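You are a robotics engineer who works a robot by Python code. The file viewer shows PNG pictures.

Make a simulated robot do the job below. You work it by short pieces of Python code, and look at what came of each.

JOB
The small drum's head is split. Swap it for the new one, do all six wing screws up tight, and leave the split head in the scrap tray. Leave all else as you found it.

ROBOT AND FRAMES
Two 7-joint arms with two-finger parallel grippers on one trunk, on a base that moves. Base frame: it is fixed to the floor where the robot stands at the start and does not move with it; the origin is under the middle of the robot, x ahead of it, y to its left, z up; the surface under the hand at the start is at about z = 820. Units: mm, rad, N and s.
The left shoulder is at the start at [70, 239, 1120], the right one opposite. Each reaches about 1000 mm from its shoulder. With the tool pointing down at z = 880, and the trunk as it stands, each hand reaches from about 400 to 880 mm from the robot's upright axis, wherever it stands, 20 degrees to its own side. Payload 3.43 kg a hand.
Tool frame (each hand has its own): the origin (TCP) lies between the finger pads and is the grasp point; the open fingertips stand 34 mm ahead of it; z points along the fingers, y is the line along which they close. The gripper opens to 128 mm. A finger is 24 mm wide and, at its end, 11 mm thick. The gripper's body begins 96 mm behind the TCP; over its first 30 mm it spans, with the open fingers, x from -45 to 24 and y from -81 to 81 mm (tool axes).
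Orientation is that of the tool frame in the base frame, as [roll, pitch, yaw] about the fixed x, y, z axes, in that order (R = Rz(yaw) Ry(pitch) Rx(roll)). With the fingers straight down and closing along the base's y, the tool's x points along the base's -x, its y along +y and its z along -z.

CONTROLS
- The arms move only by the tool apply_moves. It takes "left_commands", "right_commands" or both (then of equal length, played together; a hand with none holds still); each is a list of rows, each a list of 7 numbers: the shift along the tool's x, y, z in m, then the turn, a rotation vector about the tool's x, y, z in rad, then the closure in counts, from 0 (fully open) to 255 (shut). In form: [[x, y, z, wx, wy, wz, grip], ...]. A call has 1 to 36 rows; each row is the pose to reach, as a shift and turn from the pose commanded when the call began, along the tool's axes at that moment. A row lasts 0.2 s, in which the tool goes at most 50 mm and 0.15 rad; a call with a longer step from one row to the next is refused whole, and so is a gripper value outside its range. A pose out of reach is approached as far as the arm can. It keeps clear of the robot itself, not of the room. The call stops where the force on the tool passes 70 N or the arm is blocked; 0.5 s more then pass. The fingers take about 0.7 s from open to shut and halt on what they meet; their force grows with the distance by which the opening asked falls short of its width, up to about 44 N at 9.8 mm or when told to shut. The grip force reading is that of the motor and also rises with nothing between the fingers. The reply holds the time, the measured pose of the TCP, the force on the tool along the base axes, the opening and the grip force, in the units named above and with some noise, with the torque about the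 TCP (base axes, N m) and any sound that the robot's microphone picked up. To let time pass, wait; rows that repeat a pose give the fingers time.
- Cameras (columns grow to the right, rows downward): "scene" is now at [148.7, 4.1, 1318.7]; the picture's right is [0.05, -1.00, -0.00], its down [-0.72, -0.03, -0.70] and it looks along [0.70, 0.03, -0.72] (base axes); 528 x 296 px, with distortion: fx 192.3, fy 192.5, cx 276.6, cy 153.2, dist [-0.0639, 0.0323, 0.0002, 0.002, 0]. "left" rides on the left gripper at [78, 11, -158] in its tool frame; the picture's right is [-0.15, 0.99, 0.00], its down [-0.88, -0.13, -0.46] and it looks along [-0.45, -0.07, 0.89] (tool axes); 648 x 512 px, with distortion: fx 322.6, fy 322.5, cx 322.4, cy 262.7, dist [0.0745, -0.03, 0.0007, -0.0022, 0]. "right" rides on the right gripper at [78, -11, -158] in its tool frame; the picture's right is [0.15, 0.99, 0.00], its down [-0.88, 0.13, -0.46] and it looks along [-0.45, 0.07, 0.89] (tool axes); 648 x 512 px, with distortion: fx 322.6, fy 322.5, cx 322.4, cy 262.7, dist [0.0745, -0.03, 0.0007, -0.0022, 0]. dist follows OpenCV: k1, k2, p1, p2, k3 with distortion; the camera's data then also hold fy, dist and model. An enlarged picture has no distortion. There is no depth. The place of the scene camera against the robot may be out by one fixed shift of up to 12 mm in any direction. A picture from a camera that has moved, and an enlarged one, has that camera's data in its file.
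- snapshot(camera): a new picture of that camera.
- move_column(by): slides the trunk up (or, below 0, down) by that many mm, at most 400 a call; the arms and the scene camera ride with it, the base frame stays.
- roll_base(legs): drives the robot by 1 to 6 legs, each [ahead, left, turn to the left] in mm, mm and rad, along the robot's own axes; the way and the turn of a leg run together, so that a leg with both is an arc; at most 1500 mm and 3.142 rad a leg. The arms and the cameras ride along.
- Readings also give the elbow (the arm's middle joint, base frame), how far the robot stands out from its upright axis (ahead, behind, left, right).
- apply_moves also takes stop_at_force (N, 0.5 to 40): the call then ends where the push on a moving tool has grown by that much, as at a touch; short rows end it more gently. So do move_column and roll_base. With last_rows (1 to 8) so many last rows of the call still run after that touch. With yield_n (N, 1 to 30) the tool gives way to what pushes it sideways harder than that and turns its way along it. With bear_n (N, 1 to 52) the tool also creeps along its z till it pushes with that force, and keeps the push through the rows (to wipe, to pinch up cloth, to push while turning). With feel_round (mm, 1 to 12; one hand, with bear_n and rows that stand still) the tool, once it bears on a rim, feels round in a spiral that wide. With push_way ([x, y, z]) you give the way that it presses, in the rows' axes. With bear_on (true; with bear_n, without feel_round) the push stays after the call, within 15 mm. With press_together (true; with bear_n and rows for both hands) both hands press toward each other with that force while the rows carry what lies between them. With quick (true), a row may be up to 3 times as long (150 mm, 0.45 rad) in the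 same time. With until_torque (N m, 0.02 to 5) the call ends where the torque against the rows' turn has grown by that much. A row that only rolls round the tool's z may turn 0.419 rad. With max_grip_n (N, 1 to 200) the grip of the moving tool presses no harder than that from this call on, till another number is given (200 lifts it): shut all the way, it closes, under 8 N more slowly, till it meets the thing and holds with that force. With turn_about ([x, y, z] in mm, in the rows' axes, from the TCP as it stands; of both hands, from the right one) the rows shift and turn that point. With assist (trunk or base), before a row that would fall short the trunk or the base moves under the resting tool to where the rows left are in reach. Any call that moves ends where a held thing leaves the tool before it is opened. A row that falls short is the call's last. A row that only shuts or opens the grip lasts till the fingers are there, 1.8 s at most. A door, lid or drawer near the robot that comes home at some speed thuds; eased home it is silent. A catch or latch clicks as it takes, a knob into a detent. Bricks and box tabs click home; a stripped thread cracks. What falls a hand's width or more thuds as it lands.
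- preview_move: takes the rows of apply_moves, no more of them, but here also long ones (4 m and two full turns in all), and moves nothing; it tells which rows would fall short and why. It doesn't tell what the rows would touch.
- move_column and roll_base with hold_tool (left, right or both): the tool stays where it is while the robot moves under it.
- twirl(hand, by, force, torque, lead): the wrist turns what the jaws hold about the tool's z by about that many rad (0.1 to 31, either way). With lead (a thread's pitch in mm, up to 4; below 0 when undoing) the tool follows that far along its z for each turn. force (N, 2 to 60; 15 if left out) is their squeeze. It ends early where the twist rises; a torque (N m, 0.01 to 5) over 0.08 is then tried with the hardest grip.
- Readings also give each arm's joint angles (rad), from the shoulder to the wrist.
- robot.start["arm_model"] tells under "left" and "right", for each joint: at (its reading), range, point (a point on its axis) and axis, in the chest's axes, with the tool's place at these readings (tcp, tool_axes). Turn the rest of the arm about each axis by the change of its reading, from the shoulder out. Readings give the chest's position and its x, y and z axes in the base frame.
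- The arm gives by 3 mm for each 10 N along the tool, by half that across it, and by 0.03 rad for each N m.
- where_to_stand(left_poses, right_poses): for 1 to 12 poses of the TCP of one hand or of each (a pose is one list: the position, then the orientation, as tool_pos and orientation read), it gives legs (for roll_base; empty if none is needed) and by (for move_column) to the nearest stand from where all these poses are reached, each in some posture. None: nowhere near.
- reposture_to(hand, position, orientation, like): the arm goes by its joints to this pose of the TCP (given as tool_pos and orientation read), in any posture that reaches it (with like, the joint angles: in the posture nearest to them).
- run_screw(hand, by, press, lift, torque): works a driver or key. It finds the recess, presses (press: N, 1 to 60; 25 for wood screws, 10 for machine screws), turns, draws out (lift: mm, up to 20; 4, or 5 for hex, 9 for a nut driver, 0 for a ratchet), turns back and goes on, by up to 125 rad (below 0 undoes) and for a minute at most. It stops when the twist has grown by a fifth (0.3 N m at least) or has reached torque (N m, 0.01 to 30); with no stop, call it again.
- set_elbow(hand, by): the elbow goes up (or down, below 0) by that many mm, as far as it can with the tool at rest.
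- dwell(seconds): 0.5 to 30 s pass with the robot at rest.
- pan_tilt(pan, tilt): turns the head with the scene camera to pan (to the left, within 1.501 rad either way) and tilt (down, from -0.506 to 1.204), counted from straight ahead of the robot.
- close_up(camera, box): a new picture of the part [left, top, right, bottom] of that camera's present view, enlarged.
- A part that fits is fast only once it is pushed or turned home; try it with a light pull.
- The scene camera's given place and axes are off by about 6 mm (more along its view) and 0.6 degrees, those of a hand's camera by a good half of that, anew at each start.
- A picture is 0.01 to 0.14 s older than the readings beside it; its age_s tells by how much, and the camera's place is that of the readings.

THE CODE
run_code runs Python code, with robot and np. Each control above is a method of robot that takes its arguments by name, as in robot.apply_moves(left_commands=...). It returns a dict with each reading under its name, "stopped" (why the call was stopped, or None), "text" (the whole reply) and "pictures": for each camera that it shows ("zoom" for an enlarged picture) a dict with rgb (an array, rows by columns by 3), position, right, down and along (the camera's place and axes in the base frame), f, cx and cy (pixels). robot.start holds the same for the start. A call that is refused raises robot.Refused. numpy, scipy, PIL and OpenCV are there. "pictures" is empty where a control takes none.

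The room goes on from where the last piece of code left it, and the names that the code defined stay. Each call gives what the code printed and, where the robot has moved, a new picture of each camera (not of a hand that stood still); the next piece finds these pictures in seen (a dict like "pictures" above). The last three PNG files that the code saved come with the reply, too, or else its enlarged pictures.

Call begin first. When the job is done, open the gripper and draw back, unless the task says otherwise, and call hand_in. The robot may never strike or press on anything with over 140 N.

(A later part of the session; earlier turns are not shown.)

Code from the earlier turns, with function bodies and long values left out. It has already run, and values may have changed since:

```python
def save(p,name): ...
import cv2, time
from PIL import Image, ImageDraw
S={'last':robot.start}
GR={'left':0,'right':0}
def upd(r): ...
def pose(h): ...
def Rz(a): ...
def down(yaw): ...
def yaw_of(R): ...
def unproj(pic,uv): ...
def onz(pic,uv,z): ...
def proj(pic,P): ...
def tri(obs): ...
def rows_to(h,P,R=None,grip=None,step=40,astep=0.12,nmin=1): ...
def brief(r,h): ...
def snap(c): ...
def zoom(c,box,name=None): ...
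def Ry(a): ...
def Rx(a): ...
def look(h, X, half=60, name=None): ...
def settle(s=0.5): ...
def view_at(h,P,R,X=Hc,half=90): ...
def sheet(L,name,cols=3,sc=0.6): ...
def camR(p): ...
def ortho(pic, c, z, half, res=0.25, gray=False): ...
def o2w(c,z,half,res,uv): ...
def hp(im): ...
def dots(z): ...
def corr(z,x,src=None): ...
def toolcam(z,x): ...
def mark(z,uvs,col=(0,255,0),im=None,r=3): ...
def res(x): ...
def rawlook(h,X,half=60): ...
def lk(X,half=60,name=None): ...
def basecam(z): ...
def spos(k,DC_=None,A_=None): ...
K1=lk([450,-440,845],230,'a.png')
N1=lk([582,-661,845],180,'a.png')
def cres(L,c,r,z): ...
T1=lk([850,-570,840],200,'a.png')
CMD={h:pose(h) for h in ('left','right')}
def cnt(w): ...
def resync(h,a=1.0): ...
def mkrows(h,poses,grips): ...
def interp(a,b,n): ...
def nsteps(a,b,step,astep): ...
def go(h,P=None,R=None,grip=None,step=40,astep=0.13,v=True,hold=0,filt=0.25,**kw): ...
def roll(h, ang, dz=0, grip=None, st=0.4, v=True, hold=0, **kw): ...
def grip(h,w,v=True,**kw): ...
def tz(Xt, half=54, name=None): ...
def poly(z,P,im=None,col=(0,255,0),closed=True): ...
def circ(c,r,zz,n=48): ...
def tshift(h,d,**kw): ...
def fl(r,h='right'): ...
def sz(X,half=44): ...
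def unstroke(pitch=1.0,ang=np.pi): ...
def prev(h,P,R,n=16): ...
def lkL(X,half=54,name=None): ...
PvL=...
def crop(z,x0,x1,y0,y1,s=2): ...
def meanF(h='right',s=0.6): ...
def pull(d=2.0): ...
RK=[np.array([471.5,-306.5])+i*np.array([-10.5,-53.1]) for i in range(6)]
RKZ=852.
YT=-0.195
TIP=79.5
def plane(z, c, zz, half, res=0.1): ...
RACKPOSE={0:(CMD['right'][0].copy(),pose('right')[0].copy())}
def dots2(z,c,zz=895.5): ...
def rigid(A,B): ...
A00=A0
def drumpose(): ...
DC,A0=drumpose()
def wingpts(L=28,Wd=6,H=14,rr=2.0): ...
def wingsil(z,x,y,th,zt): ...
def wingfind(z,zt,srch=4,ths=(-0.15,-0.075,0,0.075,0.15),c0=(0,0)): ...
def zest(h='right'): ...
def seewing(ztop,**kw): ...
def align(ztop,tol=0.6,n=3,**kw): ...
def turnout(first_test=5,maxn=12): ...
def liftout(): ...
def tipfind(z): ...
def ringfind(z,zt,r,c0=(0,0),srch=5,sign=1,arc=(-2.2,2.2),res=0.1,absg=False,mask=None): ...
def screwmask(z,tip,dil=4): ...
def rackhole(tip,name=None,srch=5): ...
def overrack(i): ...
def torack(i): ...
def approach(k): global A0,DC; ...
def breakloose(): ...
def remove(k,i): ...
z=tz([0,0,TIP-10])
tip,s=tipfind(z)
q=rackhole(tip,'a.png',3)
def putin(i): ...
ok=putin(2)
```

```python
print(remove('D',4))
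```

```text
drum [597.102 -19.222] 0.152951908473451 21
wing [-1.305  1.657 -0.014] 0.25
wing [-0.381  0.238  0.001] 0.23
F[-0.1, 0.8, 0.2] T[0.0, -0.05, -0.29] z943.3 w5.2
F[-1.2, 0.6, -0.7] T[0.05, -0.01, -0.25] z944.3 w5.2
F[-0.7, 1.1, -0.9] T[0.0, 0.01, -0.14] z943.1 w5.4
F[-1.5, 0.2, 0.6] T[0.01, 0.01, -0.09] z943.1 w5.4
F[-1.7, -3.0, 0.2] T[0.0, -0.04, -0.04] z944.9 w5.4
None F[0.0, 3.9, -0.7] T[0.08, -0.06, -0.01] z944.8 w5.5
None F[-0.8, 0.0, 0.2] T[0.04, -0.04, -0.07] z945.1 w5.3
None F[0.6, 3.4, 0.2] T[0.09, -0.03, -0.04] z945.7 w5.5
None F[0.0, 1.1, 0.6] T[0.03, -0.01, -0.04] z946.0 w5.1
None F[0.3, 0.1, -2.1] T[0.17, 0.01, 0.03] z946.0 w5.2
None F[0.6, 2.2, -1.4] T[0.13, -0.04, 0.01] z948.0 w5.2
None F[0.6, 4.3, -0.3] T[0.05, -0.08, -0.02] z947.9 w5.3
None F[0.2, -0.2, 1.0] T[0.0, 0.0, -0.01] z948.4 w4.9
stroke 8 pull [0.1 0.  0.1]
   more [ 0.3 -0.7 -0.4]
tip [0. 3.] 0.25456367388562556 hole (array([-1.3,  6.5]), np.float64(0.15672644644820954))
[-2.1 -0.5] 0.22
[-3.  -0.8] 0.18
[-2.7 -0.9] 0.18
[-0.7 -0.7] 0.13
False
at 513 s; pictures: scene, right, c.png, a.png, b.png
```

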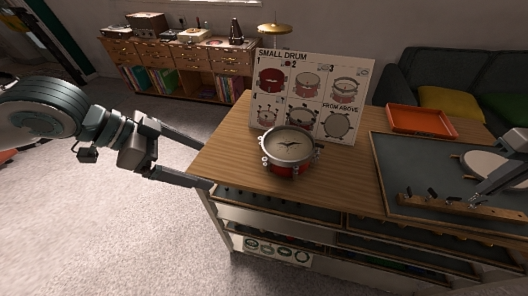

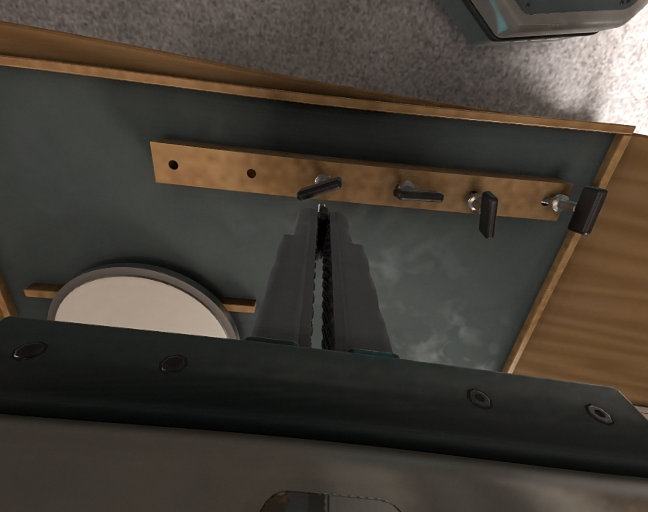

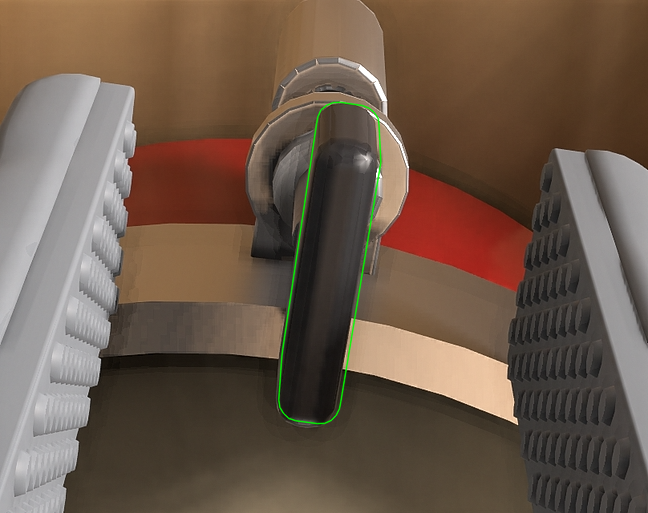

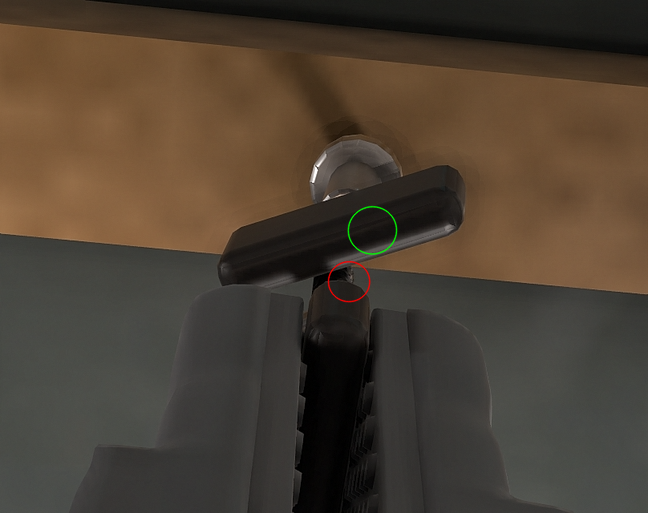

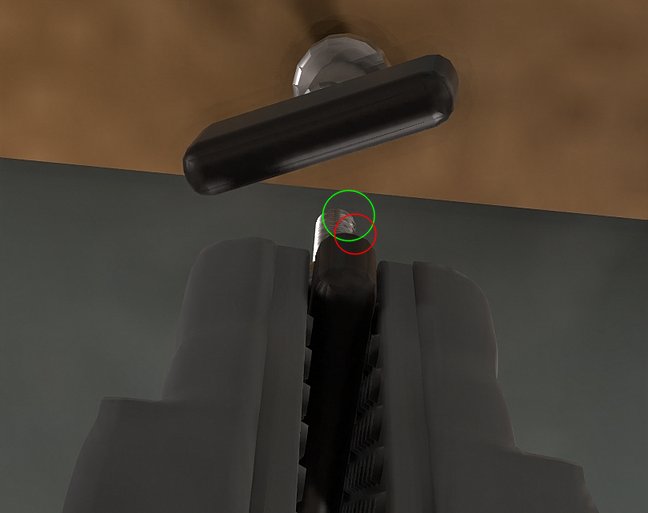

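```python
brief(S['last'],'right')
r=tshift('right',[-5,0,0],v=False)
r=tshift('right',[0,0,-70],step=8,stop_at_force=4);settle()
M1=lk([430,-500,852],300,'a.png')
z=tz([0,0,TIP-20]); Image.fromarray(poly(z,circ((0,0),2.5,TIP))).save('b.png')
zoom('scene',[340,90,528,250],'c.png');
```

```text
right stop: None t 513.0 pos [438.5, -517.7, 941.3] ori [3.139, 0.0, 2.95] F [0.4, 0.4, -0.2] T [0.0, -0.03, -0.01] w 4.9 gf 44.1
right stop: None t 516.9 pos [442.2, -518.7, 1009.9] ori [3.139, 0.0, 2.95] F [-0.6, -0.5, -0.4] T [0.0, -0.02, -0.01] w 4.9 gf 43.8
at 517 s; pictures: scene, right, a.png, b.png, c.png
```

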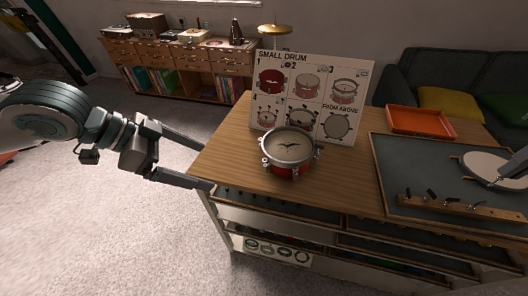

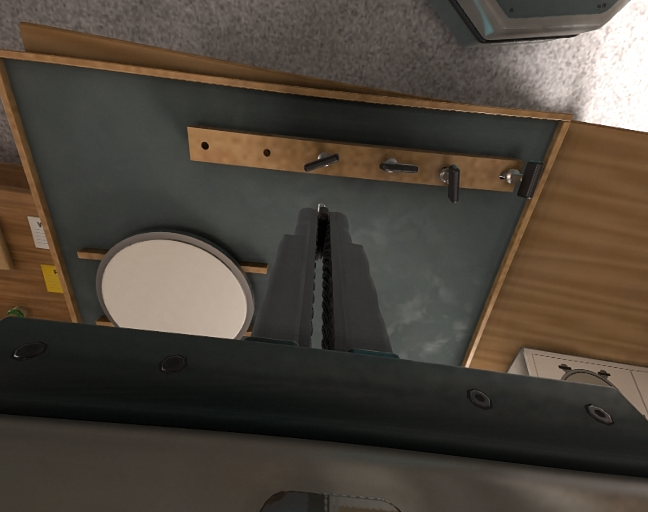

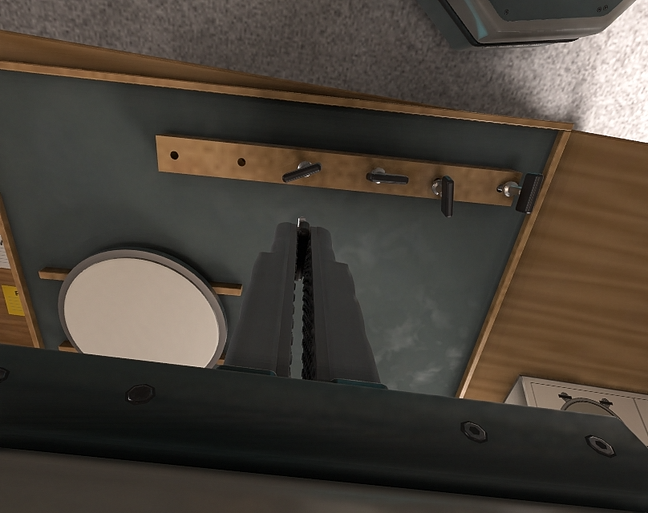

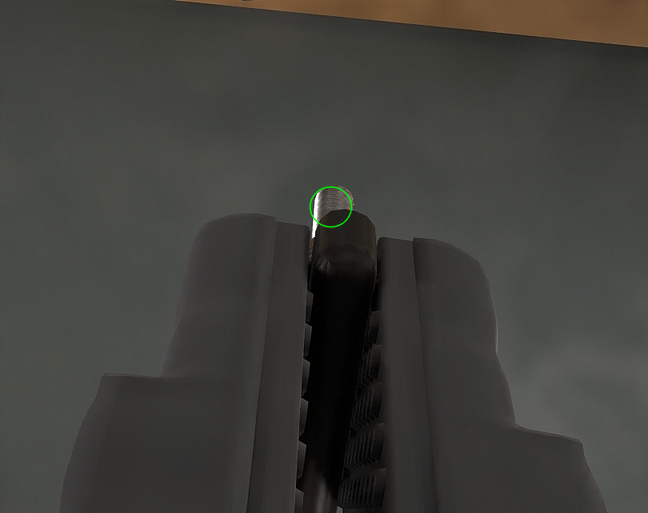

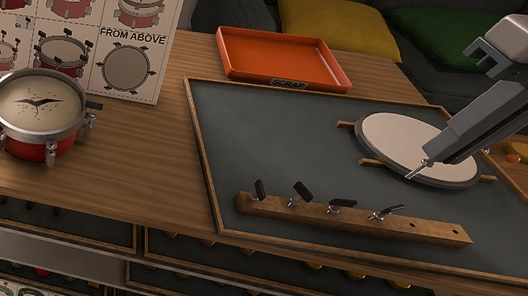

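```python
new=onz(M1,[(174,155.5),(241,162),(156,135),(158,172)],852)[:,:2]
old=onz(K1,[(98.5,69.5),(197,125),(80,25),(66,83)],852)[:,:2]
newc=onz(M1,[(572,130)],835)[:,:2]; oldc=onz(K1,[(620,262)],835)[:,:2]
print(new,old,newc,oldc)
def fit2(a,b):
    H=(a-a.mean(0)).T@(b-b.mean(0)); th=np.arctan2(H[0,1]-H[1,0],H[0,0]+H[1,1]); R=Rz(th)[:2,:2]
    f=lambda p:(np.array(p)-a.mean(0))@R.T+b.mean(0)
    return f,th,np.linalg.norm(f(a)-b,axis=1)
fm,thm,e=fit2(np.vstack([old,oldc]),np.vstack([new,newc])); print(np.degrees(thm),e)
RK0=[r_.copy() for r_ in RK]
print([fm(r_) for r_ in RK0])
MATC=np.array([555,-520.]); print('centre shift',fm(MATC)-MATC)
print('mat corners',onz(T1,[(597,193),(10,110)],835),onz(K1,[(620,262)],835))
```

```text
[[ 407.135 -621.283]
 [ 414.543 -567.683]
 [ 391.241 -632.306]
 [ 419.4   -637.198]] [[ 418.425 -571.601]
 [ 428.952 -518.48 ]
 [ 402.056 -582.065]
 [ 429.314 -587.257]] [[ 403.793 -294.165]] [[ 429.217 -244.917]]
2.5023719026472113 [0.053 0.81  0.198 0.983 0.351]
[array([ 448.596, -354.169]), array([ 440.424, -407.677]), array([ 432.253, -461.185]), array([ 424.081, -514.693]), array([ 415.909, -568.201]), array([ 407.738, -621.708])]
centre shift [-13.662 -43.82 ]
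mat corners [[ 786.714 -316.226  835.   ]
 [ 692.915 -804.515  835.   ]] [[ 429.217 -244.917  835.   ]]
at 517 s; pictures: none, as the robot has not moved
```

```python
RK=[fm(r_) for r_ in RK0]
def torack(i):
    p=CMD['right'][0]
    if p[2]<1005: go('right',[p[0],p[1],1010],v=False)
    go('right',[*RK[i],1010],down(YT),v=False)
    return overrack(i)
def overrack(i):
    r=go('right',[*RK[i],RKZ+TIP+28],down(YT),step=10,v=False,stop_at_force=4);settle()
    if r['stopped']: brief(r,'right'); return False
    z=tz([0,0,TIP-10]); tip,s=tipfind(z); q=rackhole(tip,'a.png'); print('tip',tip,s,'hole',q)
    if s<0.4 or q[1]<0.35: return False
    d=q[0]-tip; tshift('right',[d[0],d[1],20],step=10,v=False);settle()
    for k in range(4):
        q=rackhole(tip,'b.png',3); d=q[0]-tip; print(d,round(q[1],2))
        if np.linalg.norm(d)<0.5 or q[1]<0.15: break
        tshift('right',[0.7*d[0],0.7*d[1],0],v=False);settle()
    return np.linalg.norm(d)<0.8 and q[1]>0.2
ok=torack(4) and putin(4); print(ok)
```

```text
tip [0.3 0.3] 0.4995395868910825 hole (array([1.1, 0.8]), np.float64(0.49445733044031515))
[ 0.5 -0.1] 0.46
[ 0.5 -0.4] 0.46
[-0.4  0.4] 0.43
[ 0.4 -0.2] 0.45
right stop: None t 529.1 pos [415.4, -568.6, 910.0] ori [-3.136, 0.001, 2.943] F [0.9, -0.2, -0.3] T [-0.02, -0.02, -0.02] w 4.9 gf 43.9
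True
at 531 s; pictures: scene, right, a.png, b.png
```

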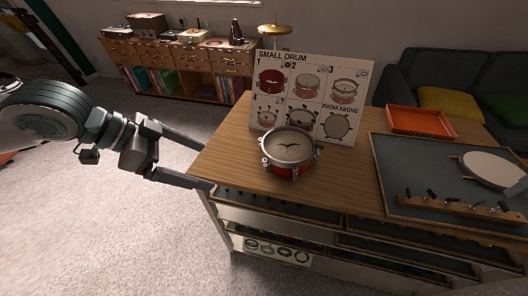

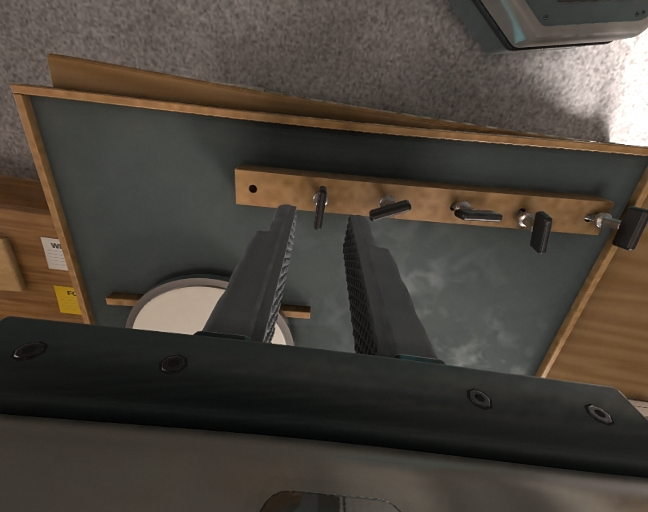

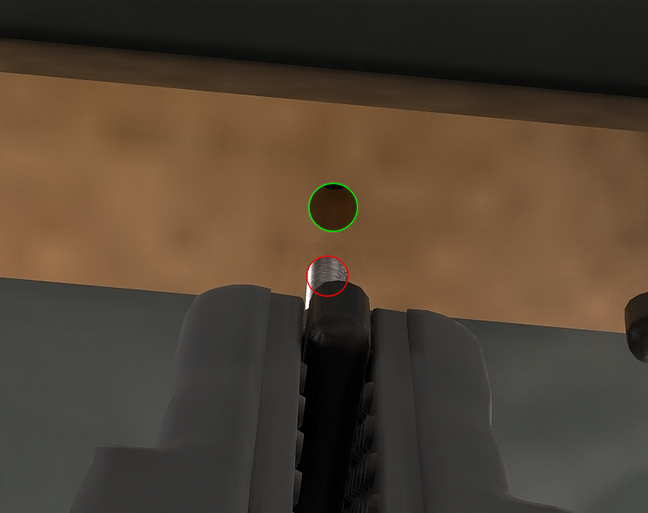

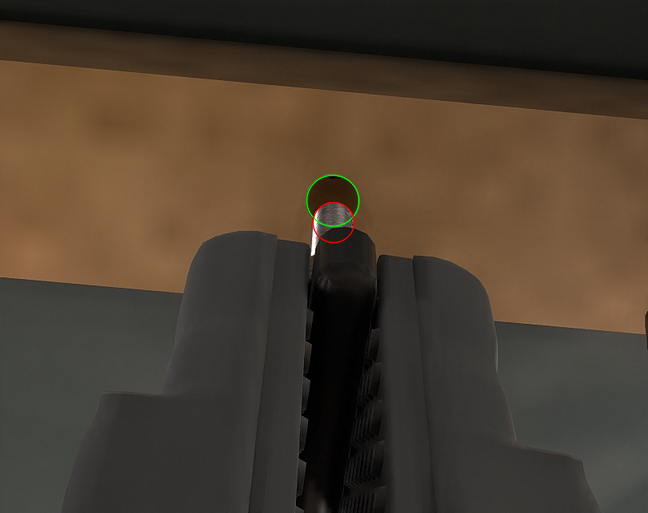

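```python
go('right',[*CMD['right'][0][:2],1000],v=False)
YM=YT+thm
go('right',[613,-328,1000],down(YM),grip=cnt(40),v=False)
go('right',[613,-328,900],step=20);settle()
zt=zest()
z=tz([0,0,zt-833],80); im=z['rgb'].copy()
im=poly(z,[[-30,0,zt-833],[60,0,zt-833]],im); Image.fromarray(im).save('a.png')
print('corner', tri([(K1,(620,262)),(T1,(597,193))]) if 0 else '')
G1=lk([560,-320,833],200,'b.png')
```

```text
right stop: None t 536.3 pos [613.0, -328.5, 900.6] ori [3.141, -0.004, 2.995] F [-0.5, -0.2, -0.7] T [0.01, -0.01, 0.01] w 40.2 gf 0.1
corner
at 537 s; pictures: scene, right, a.png, b.png
```

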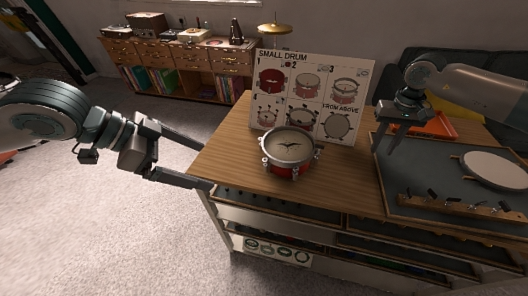

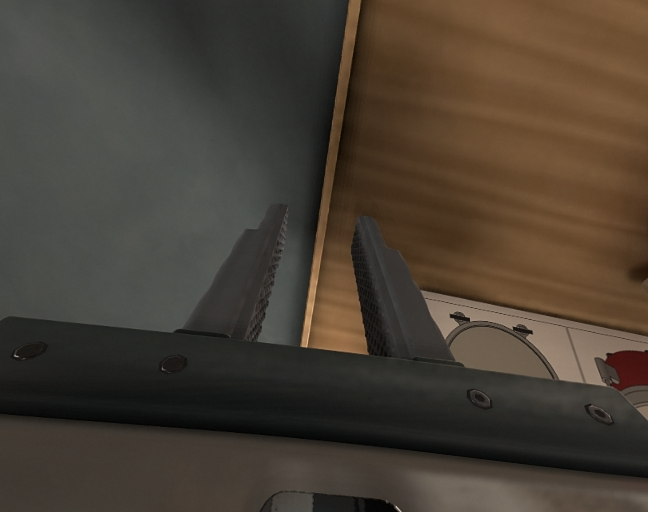

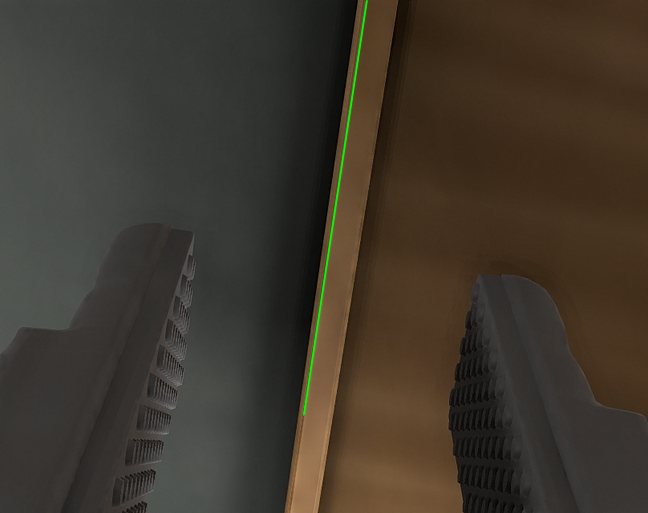

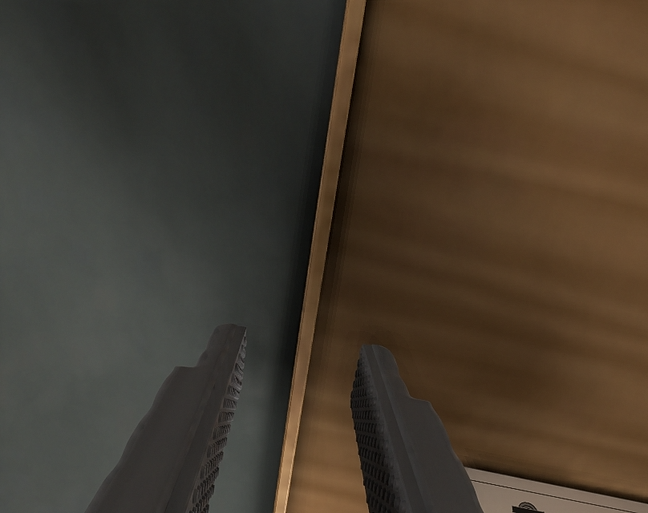

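```python
tshift('right',[0,1.7,25],v=False)
r=tshift('right',[0,0,25],step=2,stop_at_force=3)
print(meanF())
tshift('right',[0,0,-1.0])
r=grip('right',0)
```

```text
right stop: stopped in row 9 (right hand): the force on the tool changed by as much as was asked; the commanded pose now lies on the row's line, as far along as the tool got t 539.8 pos [612.8, -326.0, 862.0] ori [-3.141, -0.005, 2.995] F [0.0, -0.4, -0.1] T [-0.02, -0.01, 0.01] w 40.2 gf 0.0
(array([ 0.6,  0.5, -0.7]), array([ 0.01, -0.01,  0.  ]))
right stop: None t 541.1 pos [614.3, -326.0, 863.4] ori [3.14, -0.005, 2.995] F [-1.0, -0.1, -0.4] T [0.04, -0.02, -0.01] w 40.2 gf 0.1
right stop: None t 541.8 pos [614.0, -325.9, 863.6] ori [3.139, 0.002, 2.999] F [0.7, -1.2, -0.1] T [0.0, 0.05, 0.15] w 5.7 gf 44.6
at 542 s; pictures: scene, right
```

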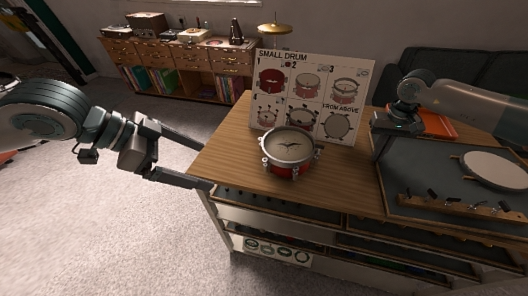

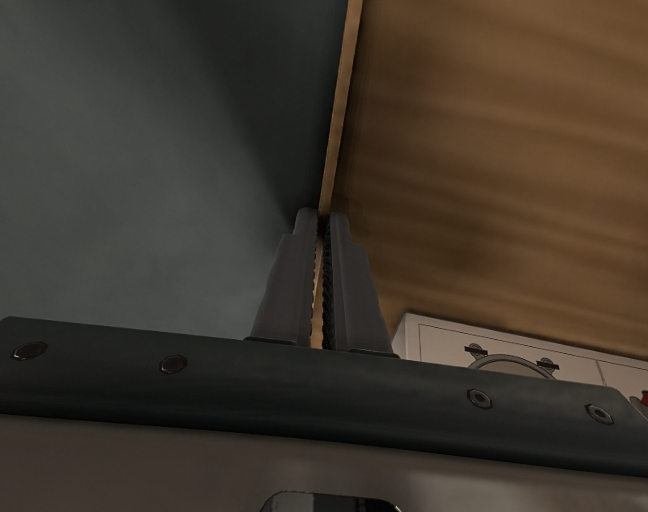

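```python
fi,thi,e=fit2(np.vstack([new,newc]),np.vstack([old,oldc]))
p,R=CMD['right']; tgt=fi(p[:2])+[-1,0]; print(p,tgt)
r=go('right',[*tgt,p[2]],Rz(thi)@R,step=3,filt=0,hold=2)
grip('right',40); tshift('right',[0,0,-50],step=15,v=False)
go('right',[*CMD['right'][0][:2],1010],v=False)
go('right',[480,-470,1010],down(0),grip=cnt(128),v=False);settle()
M2=lk([430,-450,852],300,'a.png')
im=mark(M2,proj(M2,np.c_[np.vstack([old,RK0]),np.full(10,852)])); im=mark(M2,proj(M2,[[*oldc[0],835]]),im=im); Image.fromarray(im).save('a.png')
```

```text
[ 612.805 -326.     863.   ] [ 635.782 -285.527]
right stop: None t 545.5 pos [636.1, -286.5, 862.8] ori [-3.135, 0.0, 2.958] F [-2.3, -2.8, 1.9] T [-0.1, 0.0, 0.32] w 5.7 gf 44.2
right stop: None t 546.5 pos [636.2, -286.1, 863.0] ori [-3.135, 0.0, 2.96] F [-1.3, 0.2, 0.4] T [-0.02, 0.04, 0.0] w 40.0 gf 0.0
at 551 s; pictures: scene, right, a.png
```

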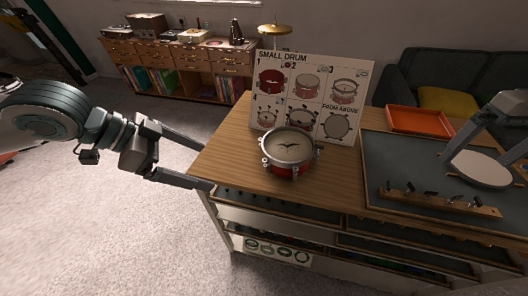

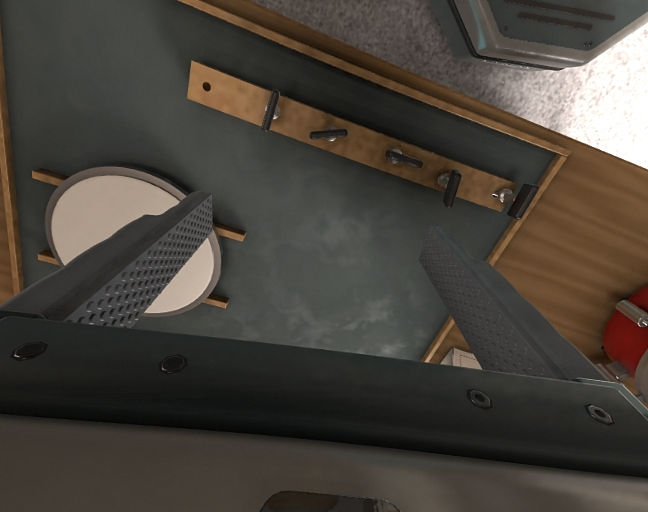

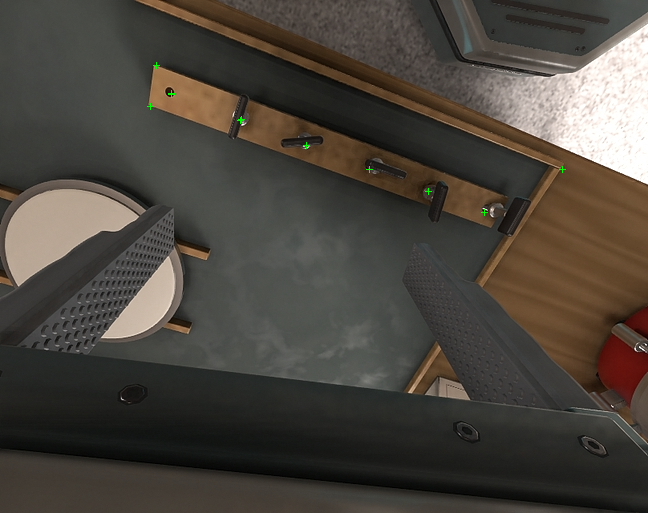

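```python
d=onz(M2,(170,92),852)[0,:2]-RK0[5]; print(d)
RK=[r_+d for r_ in RK0]
def approach(k):
    global DC,A0
    p=CMD['right'][0]
    if p[2]<1000: go('right',[p[0],p[1],1000],v=False)
    go('right',[DC[0],DC[1],1000],down(-0.5),grip=cnt(128),v=False);settle()
    DC,A0=drumpose()
    go('right',[*spos(k),975],down(-1.86+(A0-A00)),grip=cnt(40),v=False)
    r=go('right',[*spos(k),945],step=10,stop_at_force=5,v=False)
    if r['stopped']: brief(r,'right'); return False
    w,im=align(925); Image.fromarray(im).save('c.png')
    return np.hypot(*w[:2])<1.3 and abs(w[2])<0.08
print(remove('A',5))
```

```text
[-1.104 -0.409]
drum [598.974 -19.609] 0.21621012151542568 19
wing [-0.161  0.183  0.004] 0.26
F[0.6, 0.1, -0.5] T[0.04, 0.01, -0.32] z943.8 w5.1
F[-0.5, 0.5, 0.3] T[0.04, -0.05, -0.23] z943.8 w5.1
F[-0.7, 1.4, 0.6] T[0.04, -0.03, -0.21] z943.8 w5.1
F[-0.9, 1.3, -0.6] T[0.09, -0.03, -0.11] z944.2 w5.1
F[0.3, -0.4, -0.7] T[0.03, 0.1, -0.01] z943.7 w5.1
None F[-2.4, 0.2, 0.1] T[0.01, 0.23, 0.01] z944.8 w5.2
None F[-0.4, 0.1, 0.3] T[0.02, 0.01, -0.05] z944.8 w5.3
None F[0.8, -1.3, -2.0] T[-0.09, 0.2, -0.01] z946.3 w5.5
None F[0.8, -1.8, -0.4] T[-0.04, 0.18, -0.05] z946.8 w5.4
None F[-0.4, -1.0, 0.4] T[-0.02, 0.02, -0.04] z947.6 w5.3
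None F[0.6, -2.3, -0.5] T[-0.08, 0.24, -0.03] z946.9 w5.3
None F[-0.2, 0.3, -0.8] T[-0.04, 0.22, -0.04] z946.2 w5.3
None F[-1.4, 0.3, -0.1] T[0.01, 0.03, -0.01] z949.2 w5.2
stroke 8 pull [-1.2 -0.5  0. ]
   more [-0.2  0.1  0.6]
tip [ 0.4 -0.3] 0.4994119274006353 hole (array([ 0. , -2.1]), np.float64(0.4959902410622726))
[-0.1  0.9] 0.44
[ 0.6 -0.8] 0.44
[-0.5  0. ] 0.41
[-0.5  0. ] 0.41
right stop: None t 632.6 pos [417.8, -573.9, 910.2] ori [-3.138, 0.002, 2.949] F [0.8, 0.2, -0.5] T [-0.02, -0.01, 0.05] w 5.2 gf 43.9
True
at 634 s; pictures: scene, right, c.png, a.png, b.png
```

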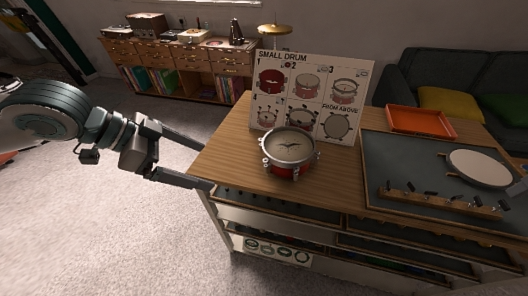

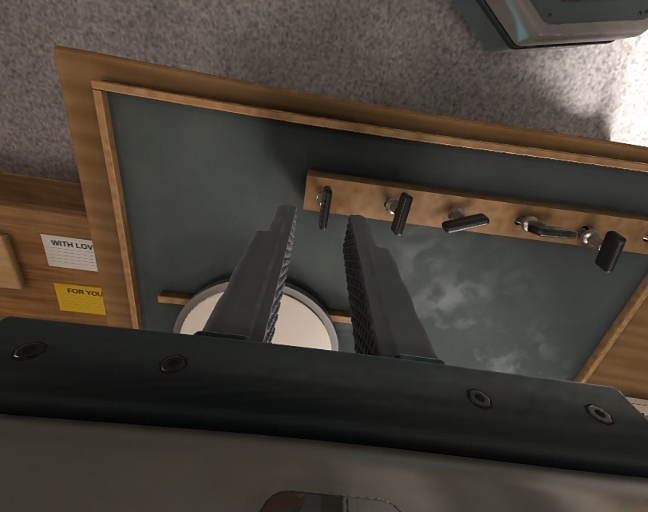

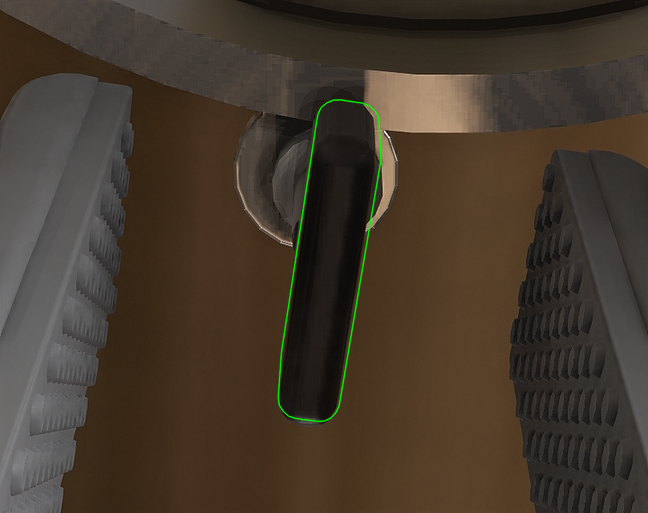

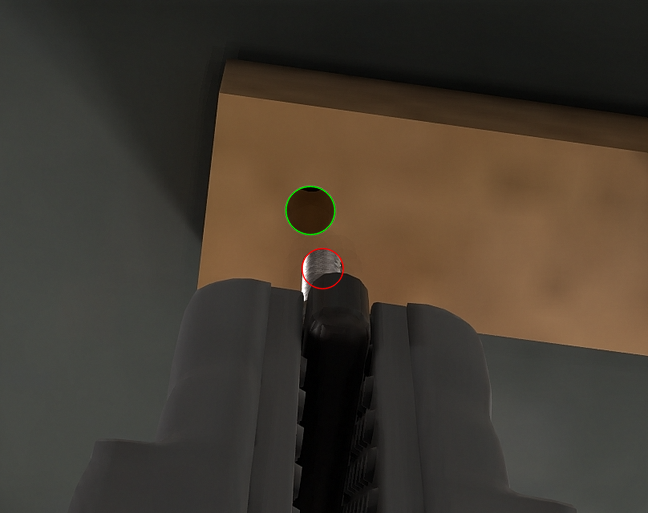

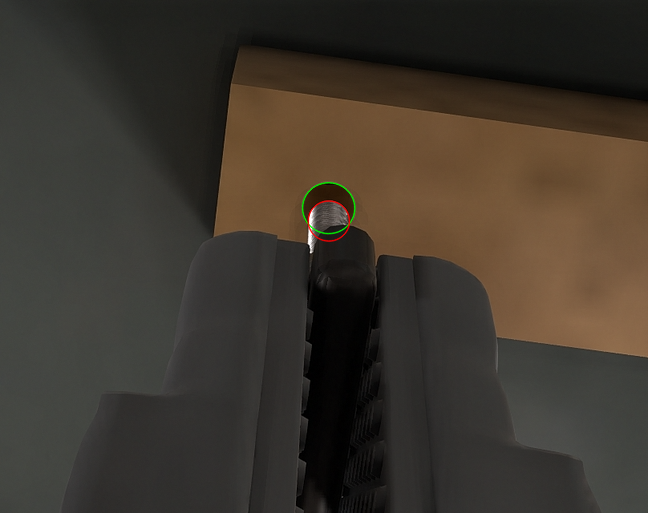

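```python
go('right',[*CMD['right'][0][:2],1010],v=False)
go('right',[DC[0],DC[1],1010],down(0.1),grip=cnt(128),v=False);settle()
DC,A0=drumpose()
Z3=lk([*DC,893],175)
im=poly(Z3,circ(DC,85.5,905.5,90)); im=poly(Z3,circ(DC,78,905.5,90),im)
for k in 'ABCDEF': im=poly(Z3,circ(spos(k),3.7,893.8),im,(255,0,0))
Image.fromarray(im).save('a.png')
z=lkL([*spos('C'),885],54,'b.png')
```

```text
drum [597.772 -20.577] 0.8416515853478246 20
at 639 s; pictures: scene, right, a.png, b.png
```

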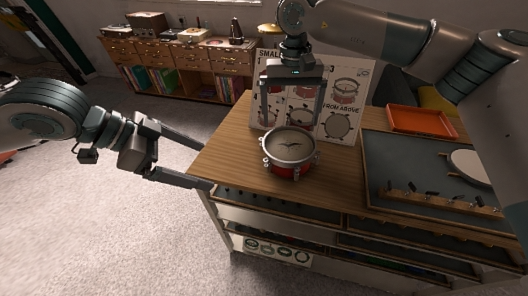

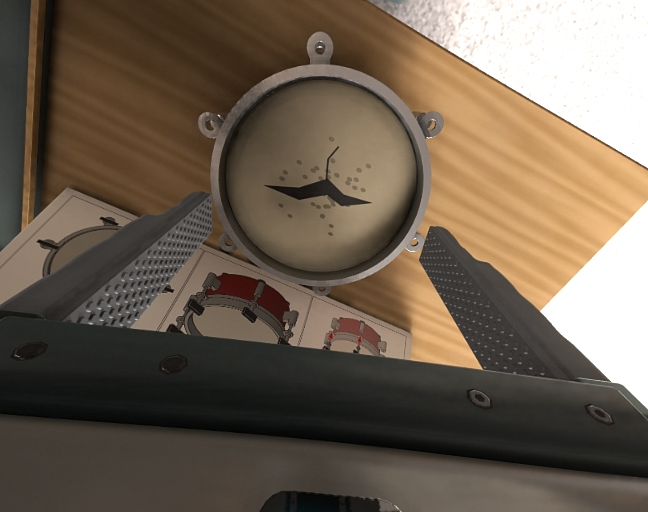

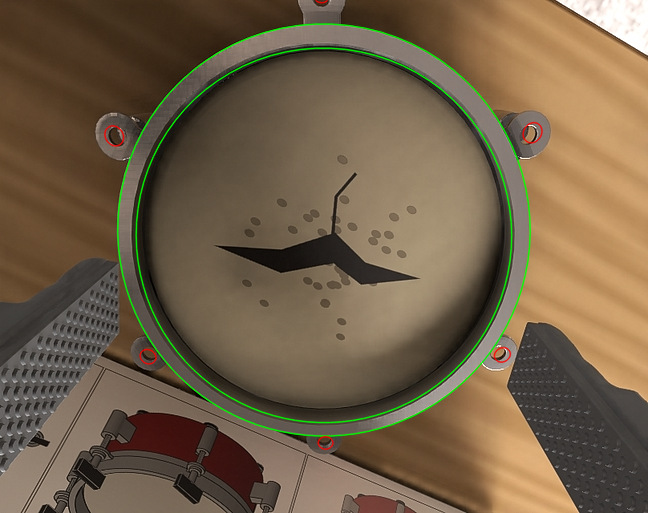

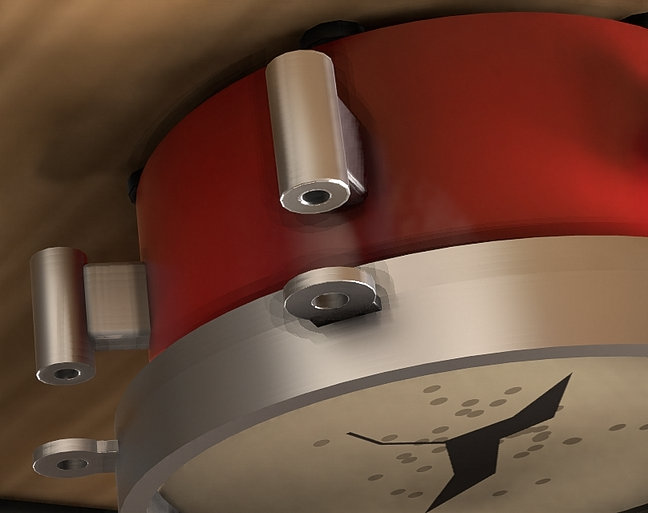

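```python
ah=A0-np.pi/2; PH=DC+81.7*np.array([np.cos(ah),np.sin(ah)])
go('right',[*PH,960],down(A0),grip=cnt(30),v=False)
r=go('right',[*PH,927],step=2,stop_at_force=3)
tshift('right',[0,0,-0.5]);settle()
zt=zest()
z=tz([0,0,30],70); im=poly(z,circ((0,81.7),85.5,zt-905.5,180)); im=poly(z,circ((0,81.7),78,zt-905.5,180),im); Image.fromarray(im).save('a.png')
```

```text
right stop: stopped in row 17 (right hand): the force on the tool changed by as much as was asked; the commanded pose now lies on the row's line, as far along as the tool got t 645.2 pos [618.3, -100.4, 929.3] ori [3.139, -0.004, -2.893] F [0.7, 1.2, 0.4] T [0.04, 0.03, 0.0] w 30.2 gf 0.4
right stop: None t 645.5 pos [618.3, -100.5, 929.3] ori [3.141, -0.004, -2.895] F [-0.4, 0.8, -0.3] T [-0.01, -0.02, 0.01] w 30.2 gf 0.0
at 646 s; pictures: scene, right, a.png
```

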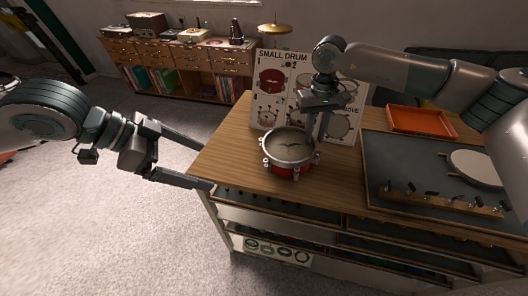

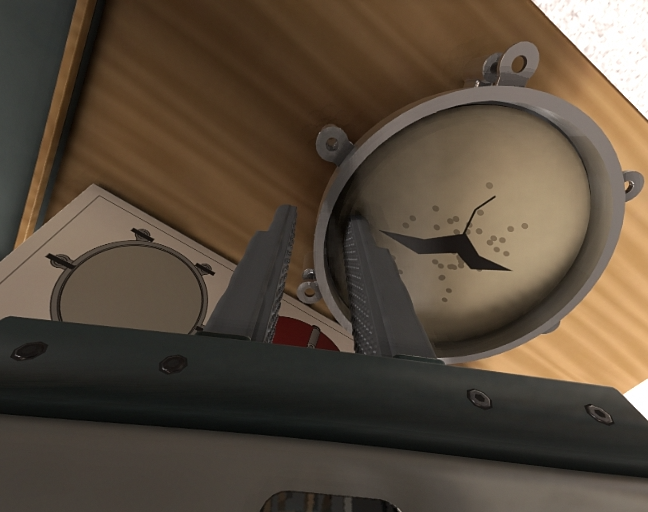

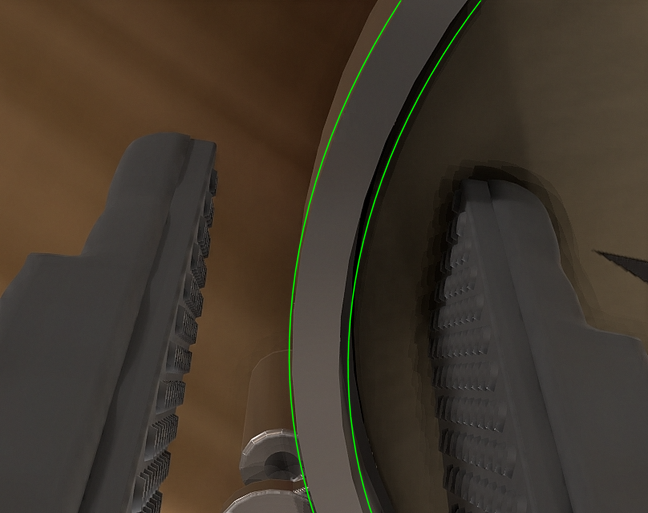

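```python
tshift('right',[0,0,-0.7],v=False)
r=grip('right',0); print(meanF())
HG0=snap('right'); HGz=pose('right')[0].copy(); HGcmd=(CMD['right'][0].copy(),CMD['right'][1].copy())
r=tshift('right',[0,0,-12],step=2); print(meanF(s=1.0))
HG1=snap('right')
Image.fromarray(((HG0['rgb'].astype(int)+HG1['rgb'])//2).astype(np.uint8)).save('a.png')
z=lkL([*DC,895],80,'b.png')
```

```text
right stop: None t 647.4 pos [618.8, -99.2, 931.1] ori [-3.14, -0.004, -2.893] F [-0.4, -1.0, 0.0] T [0.01, -0.01, 0.04] w 3.7 gf 44.3
(array([ 0.6, -0.3, -0.1]), array([-0.02, -0.03,  0.04]))
right stop: None t 649.7 pos [619.9, -98.6, 944.0] ori [3.141, -0.004, -2.893] F [0.1, -0.3, -2.5] T [-0.1, -0.03, -0.03] w 3.7 gf 43.2
(array([ 0.5, -0.9, -1. ]), array([-0.14, -0.02, -0.01]))
at 651 s; pictures: scene, right, a.png, b.png
```

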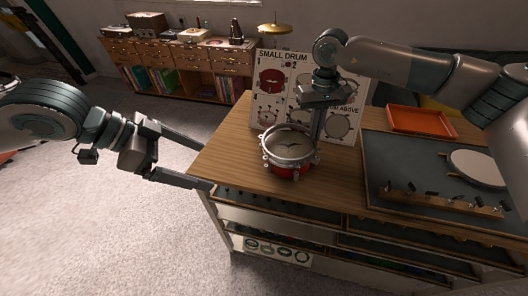

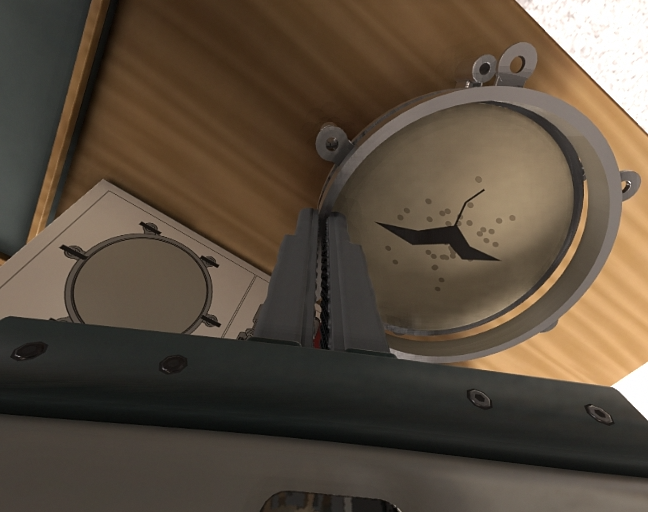

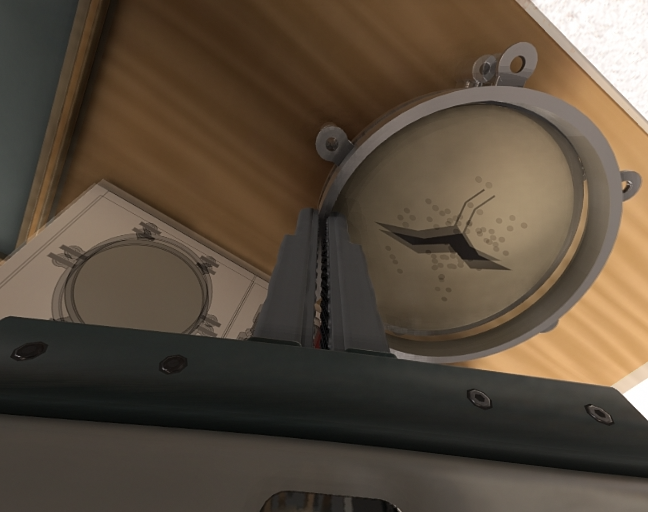

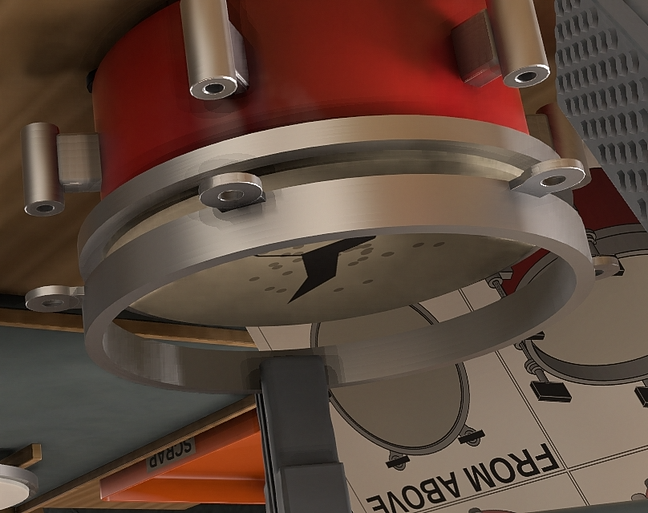

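```python
offH=CMD['right'][0][:2]-DC
go('right',[*CMD['right'][0][:2],995],step=10,v=False)
go('right',[*(np.array([595,-418])+offH),995],step=25,v=False)
go('right',[*(np.array([625,-418])+offH),985],step=15,v=False)
r=go('right',[*(np.array([625,-418])+offH),895],step=12,stop_at_force=4)
```

```text
OFF TARGET clock: 657.6
left_tool_pos: [440.1, 206.9, 982.0]
left_orientation: [-3.138, 0.702, 2.038]
left_contact_force: [-0.4, -0.6, 0.5]
left_torque: [-0.02, 0.0, 0.0]
left_grip_width: 128.2
left_gripper_force: 0.0
left_joint angles: [1.295, 1.274, -1.105, 2.491, -1.534, 1.058, -3.025]
left_elbow: [219.9, 6
right stop: None t 661.7 pos [644.2, -497.6, 894.3] ori [-3.14, 0.003, -2.895] F [0.2, -0.1, -1.3] T [-0.09, -0.03, -0.02] w 3.7 gf 44.1
at 662 s; pictures: scene, right
```

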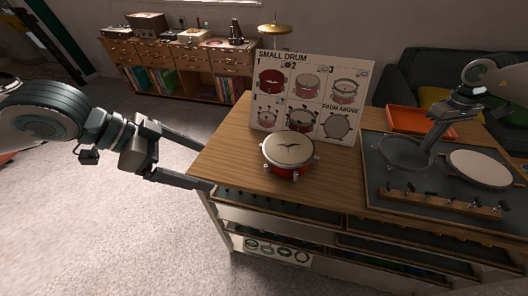

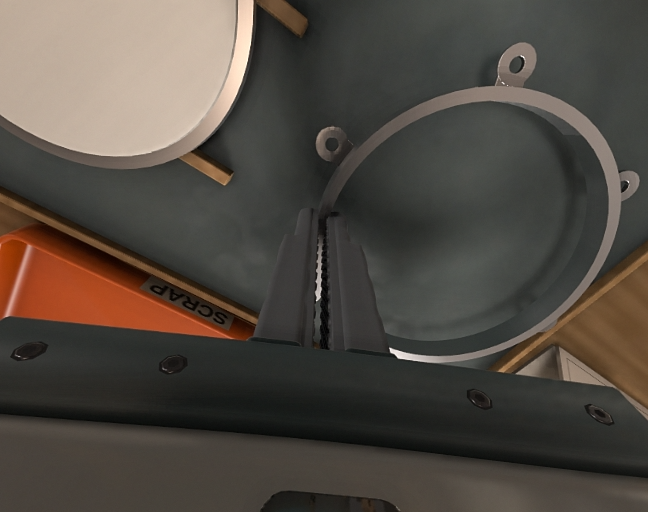

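```python
r=go('right',[*CMD['right'][0][:2],872],step=8,v=False)
r=go('right',[*CMD['right'][0][:2],858],step=1.5,stop_at_force=2.5)
print(meanF())
HPARK=(CMD['right'][0].copy(),CMD['right'][1].copy())
grip('right',26); tshift('right',[0,0,-40],step=10,v=False); go('right',[*CMD['right'][0][:2],1000],v=False)
```

```text
right stop: stopped in row 5 (right hand): the force on the tool changed by as much as was asked; the commanded pose now lies on the row's line, as far along as the tool got t 664.1 pos [645.6, -495.7, 867.4] ori [3.141, 0.001, -2.895] F [-0.2, 0.2, -2.0] T [-0.12, 0.01, -0.01] w 3.7 gf 43.7
(array([0. , 0.1, 0. ]), array([-0.1 ,  0.01,  0.03]))
right stop: None t 665.5 pos [645.7, -495.3, 867.7] ori [3.141, 0.001, -2.895] F [0.2, -0.3, -0.5] T [-0.05, 0.02, 0.02] w 25.7 gf 0.1
OFF TARGET clock: 668.9
left_tool_pos: [439.9, 206.7, 981.5]
left_orientation: [-3.138, 0.702, 2.037]
left_contact_force: [0.2, -0.7, 0.1]
left_torque: [0.02, 0.01, 0.01]
left_grip_width: 128.2
left_gripper_force: 0.1
left_joint angles: [1.314, 1.271, -1.096, 2.487, -1.51, 1.072, -3.025]
left_elbow: [223.4, 63
at 669 s; pictures: scene, right
```

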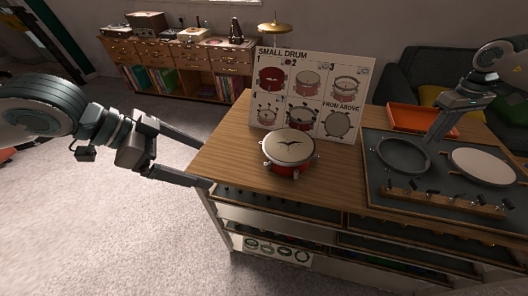

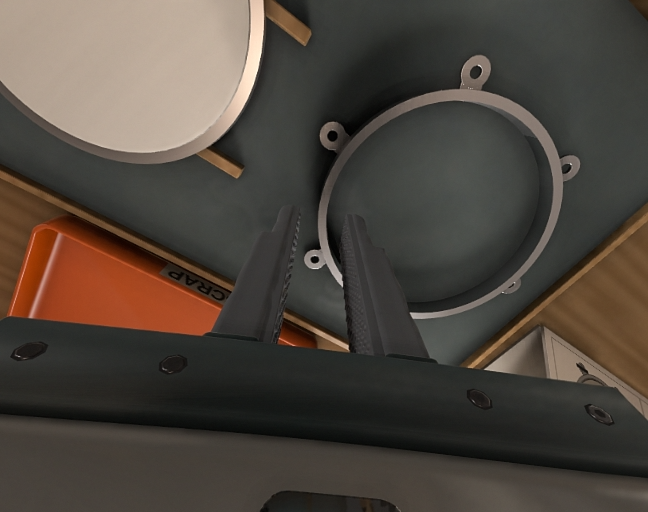

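```python
print(S['last']['text']); print(CMD['right'][0])
print('tray rim',onz(T1,[(176,150),(445,180),(412,333),(195,302)],850))
print('tray tri',tri([(T1,(170,160)),(N1,(436,467))]))
print('table edge',onz(K1,[(565,217),(300,40)],820),onz(M2,[(600,180),(300,45)],820))
print('base',onz(M2,[(460,55),(560,76),(435,20)],250),onz(M2,[(460,55),(560,76),(435,20)],100))
```

```text
clock: 668.9
left_tool_pos: [439.9, 206.7, 981.5]
left_orientation: [-3.138, 0.702, 2.037]
left_contact_force: [0.2, -0.7, 0.1]
left_torque: [0.02, 0.01, 0.01]
left_grip_width: 128.2
left_gripper_force: 0.1
left_joint angles: [1.314, 1.271, -1.096, 2.487, -1.51, 1.072, -3.025]
left_elbow: [223.4, 637.1, 1092.5]
right_tool_pos: [644.0, -500.5, 918.7]
right_orientation: [3.141, 0.0, -2.904]
right_contact_force: [0.1, 0.1, -0.2]
right_torque: [-0.01, -0.05, -0.03]
right_grip_width: 25.7
right_gripper_force: 0.0
right_joint angles: [1.564, 1.033, -1.443, 1.407, -1.593, 1.688, -3.009]
right_elbow: [317.2, -592.4, 1117.7]
right hand out of reach, approached as far as the arm can: row 1 (row 1: joint 7 at its end (1 is at the shoulder); short by 21.0 mm and 0.0 rad)
right joints allow a turn about the tool's z of: [5.934, 0.0]
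trunk travel left (down, up): [-598.0, 342.0]
robot x, y, heading: [0.6, -1.3, -0.002]
stands out: [695.0, 299.0, 714.0, 663.0]
chest position: [3.7, -0.7, 1114.1]
chest axes: [[1.0, 0.0, -0.0033], [0.0, 1.0, 0.0003], [0.0033, -0.0003, 1.0]]
head pan, tilt: [0.047, 0.796]
[ 644.  -500.5  918.7]
tray rim [[ 724.933 -669.884  850.   ]
 [ 759.931 -448.961  850.   ]
 [ 956.395 -481.425  850.   ]
 [ 904.989 -713.137  850.   ]]
tray tri (array([ 738.192, -682.943,  840.808]), [1.0372751897844594, 1.0372751897845283])
table edge [[ 414.572 -285.607  820.   ]
 [ 372.538 -477.581  820.   ]] [[ 434.574 -195.503  820.   ]
 [ 371.577 -480.978  820.   ]]
base [[ 280.514 -148.147  250.   ]
 [ 286.792   79.858  250.   ]
 [ 229.437 -220.103  250.   ]] [[ 259.551  -93.695  100.   ]
 [ 266.868  172.059  100.   ]
 [ 200.016 -177.564  100.   ]]
at 669 s; pictures: none, as the robot has not moved
```

```python
class Short(Exception): pass
def chk(r):
    for l in r['text'].split('\n'):
        if 'out of reach' in l or 'short by' in l: return l
def go(h,P=None,R=None,grip=None,step=40,astep=0.13,v=True,hold=0,filt=0.25,**kw):
    a=CMD[h]; b=(a[0] if P is None else np.array(P,float), a[1] if R is None else R)
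    n=nsteps(a,b,step,astep); ps=interp(a,b,n)+[b]*hold
    if grip is not None: GR[h]=grip
    r=upd(robot.apply_moves(**{h+'_commands':mkrows(h,ps,[GR[h]]*len(ps))},**kw))
    CMD[h]=b; sh=chk(r); off=np.linalg.norm(pose(h)[0]-b[0])>6
    if r['stopped'] or sh or off or 'bear_n' in kw or 'yield_n' in kw: resync(h)
    elif filt: resync(h,filt)
    if v: brief(r,h)
    if sh: raise Short(sh)
    if r['stopped'] and not kw: raise Short(r['stopped'])
    if off and not r['stopped'] and 'bear_n' not in kw: raise Short('off target')
    return r
go('right',[630,-480,930],down(-0.2),v=False)
go('right',[560,-400,1030],down(-0.8),v=False)
go('left',[480,260,1060],down(0.2),v=False)
r=upd(robot.pan_tilt(pan=-1.2,tilt=0.9)); save(snap('scene'),'a.png')
r=upd(robot.pan_tilt(pan=-0.6,tilt=1.1)); save(snap('scene'),'b.png')
r=upd(robot.pan_tilt(pan=0.0,tilt=0.8))
```

```text
at 680 s; pictures: scene, right, left, a.png, b.png
```

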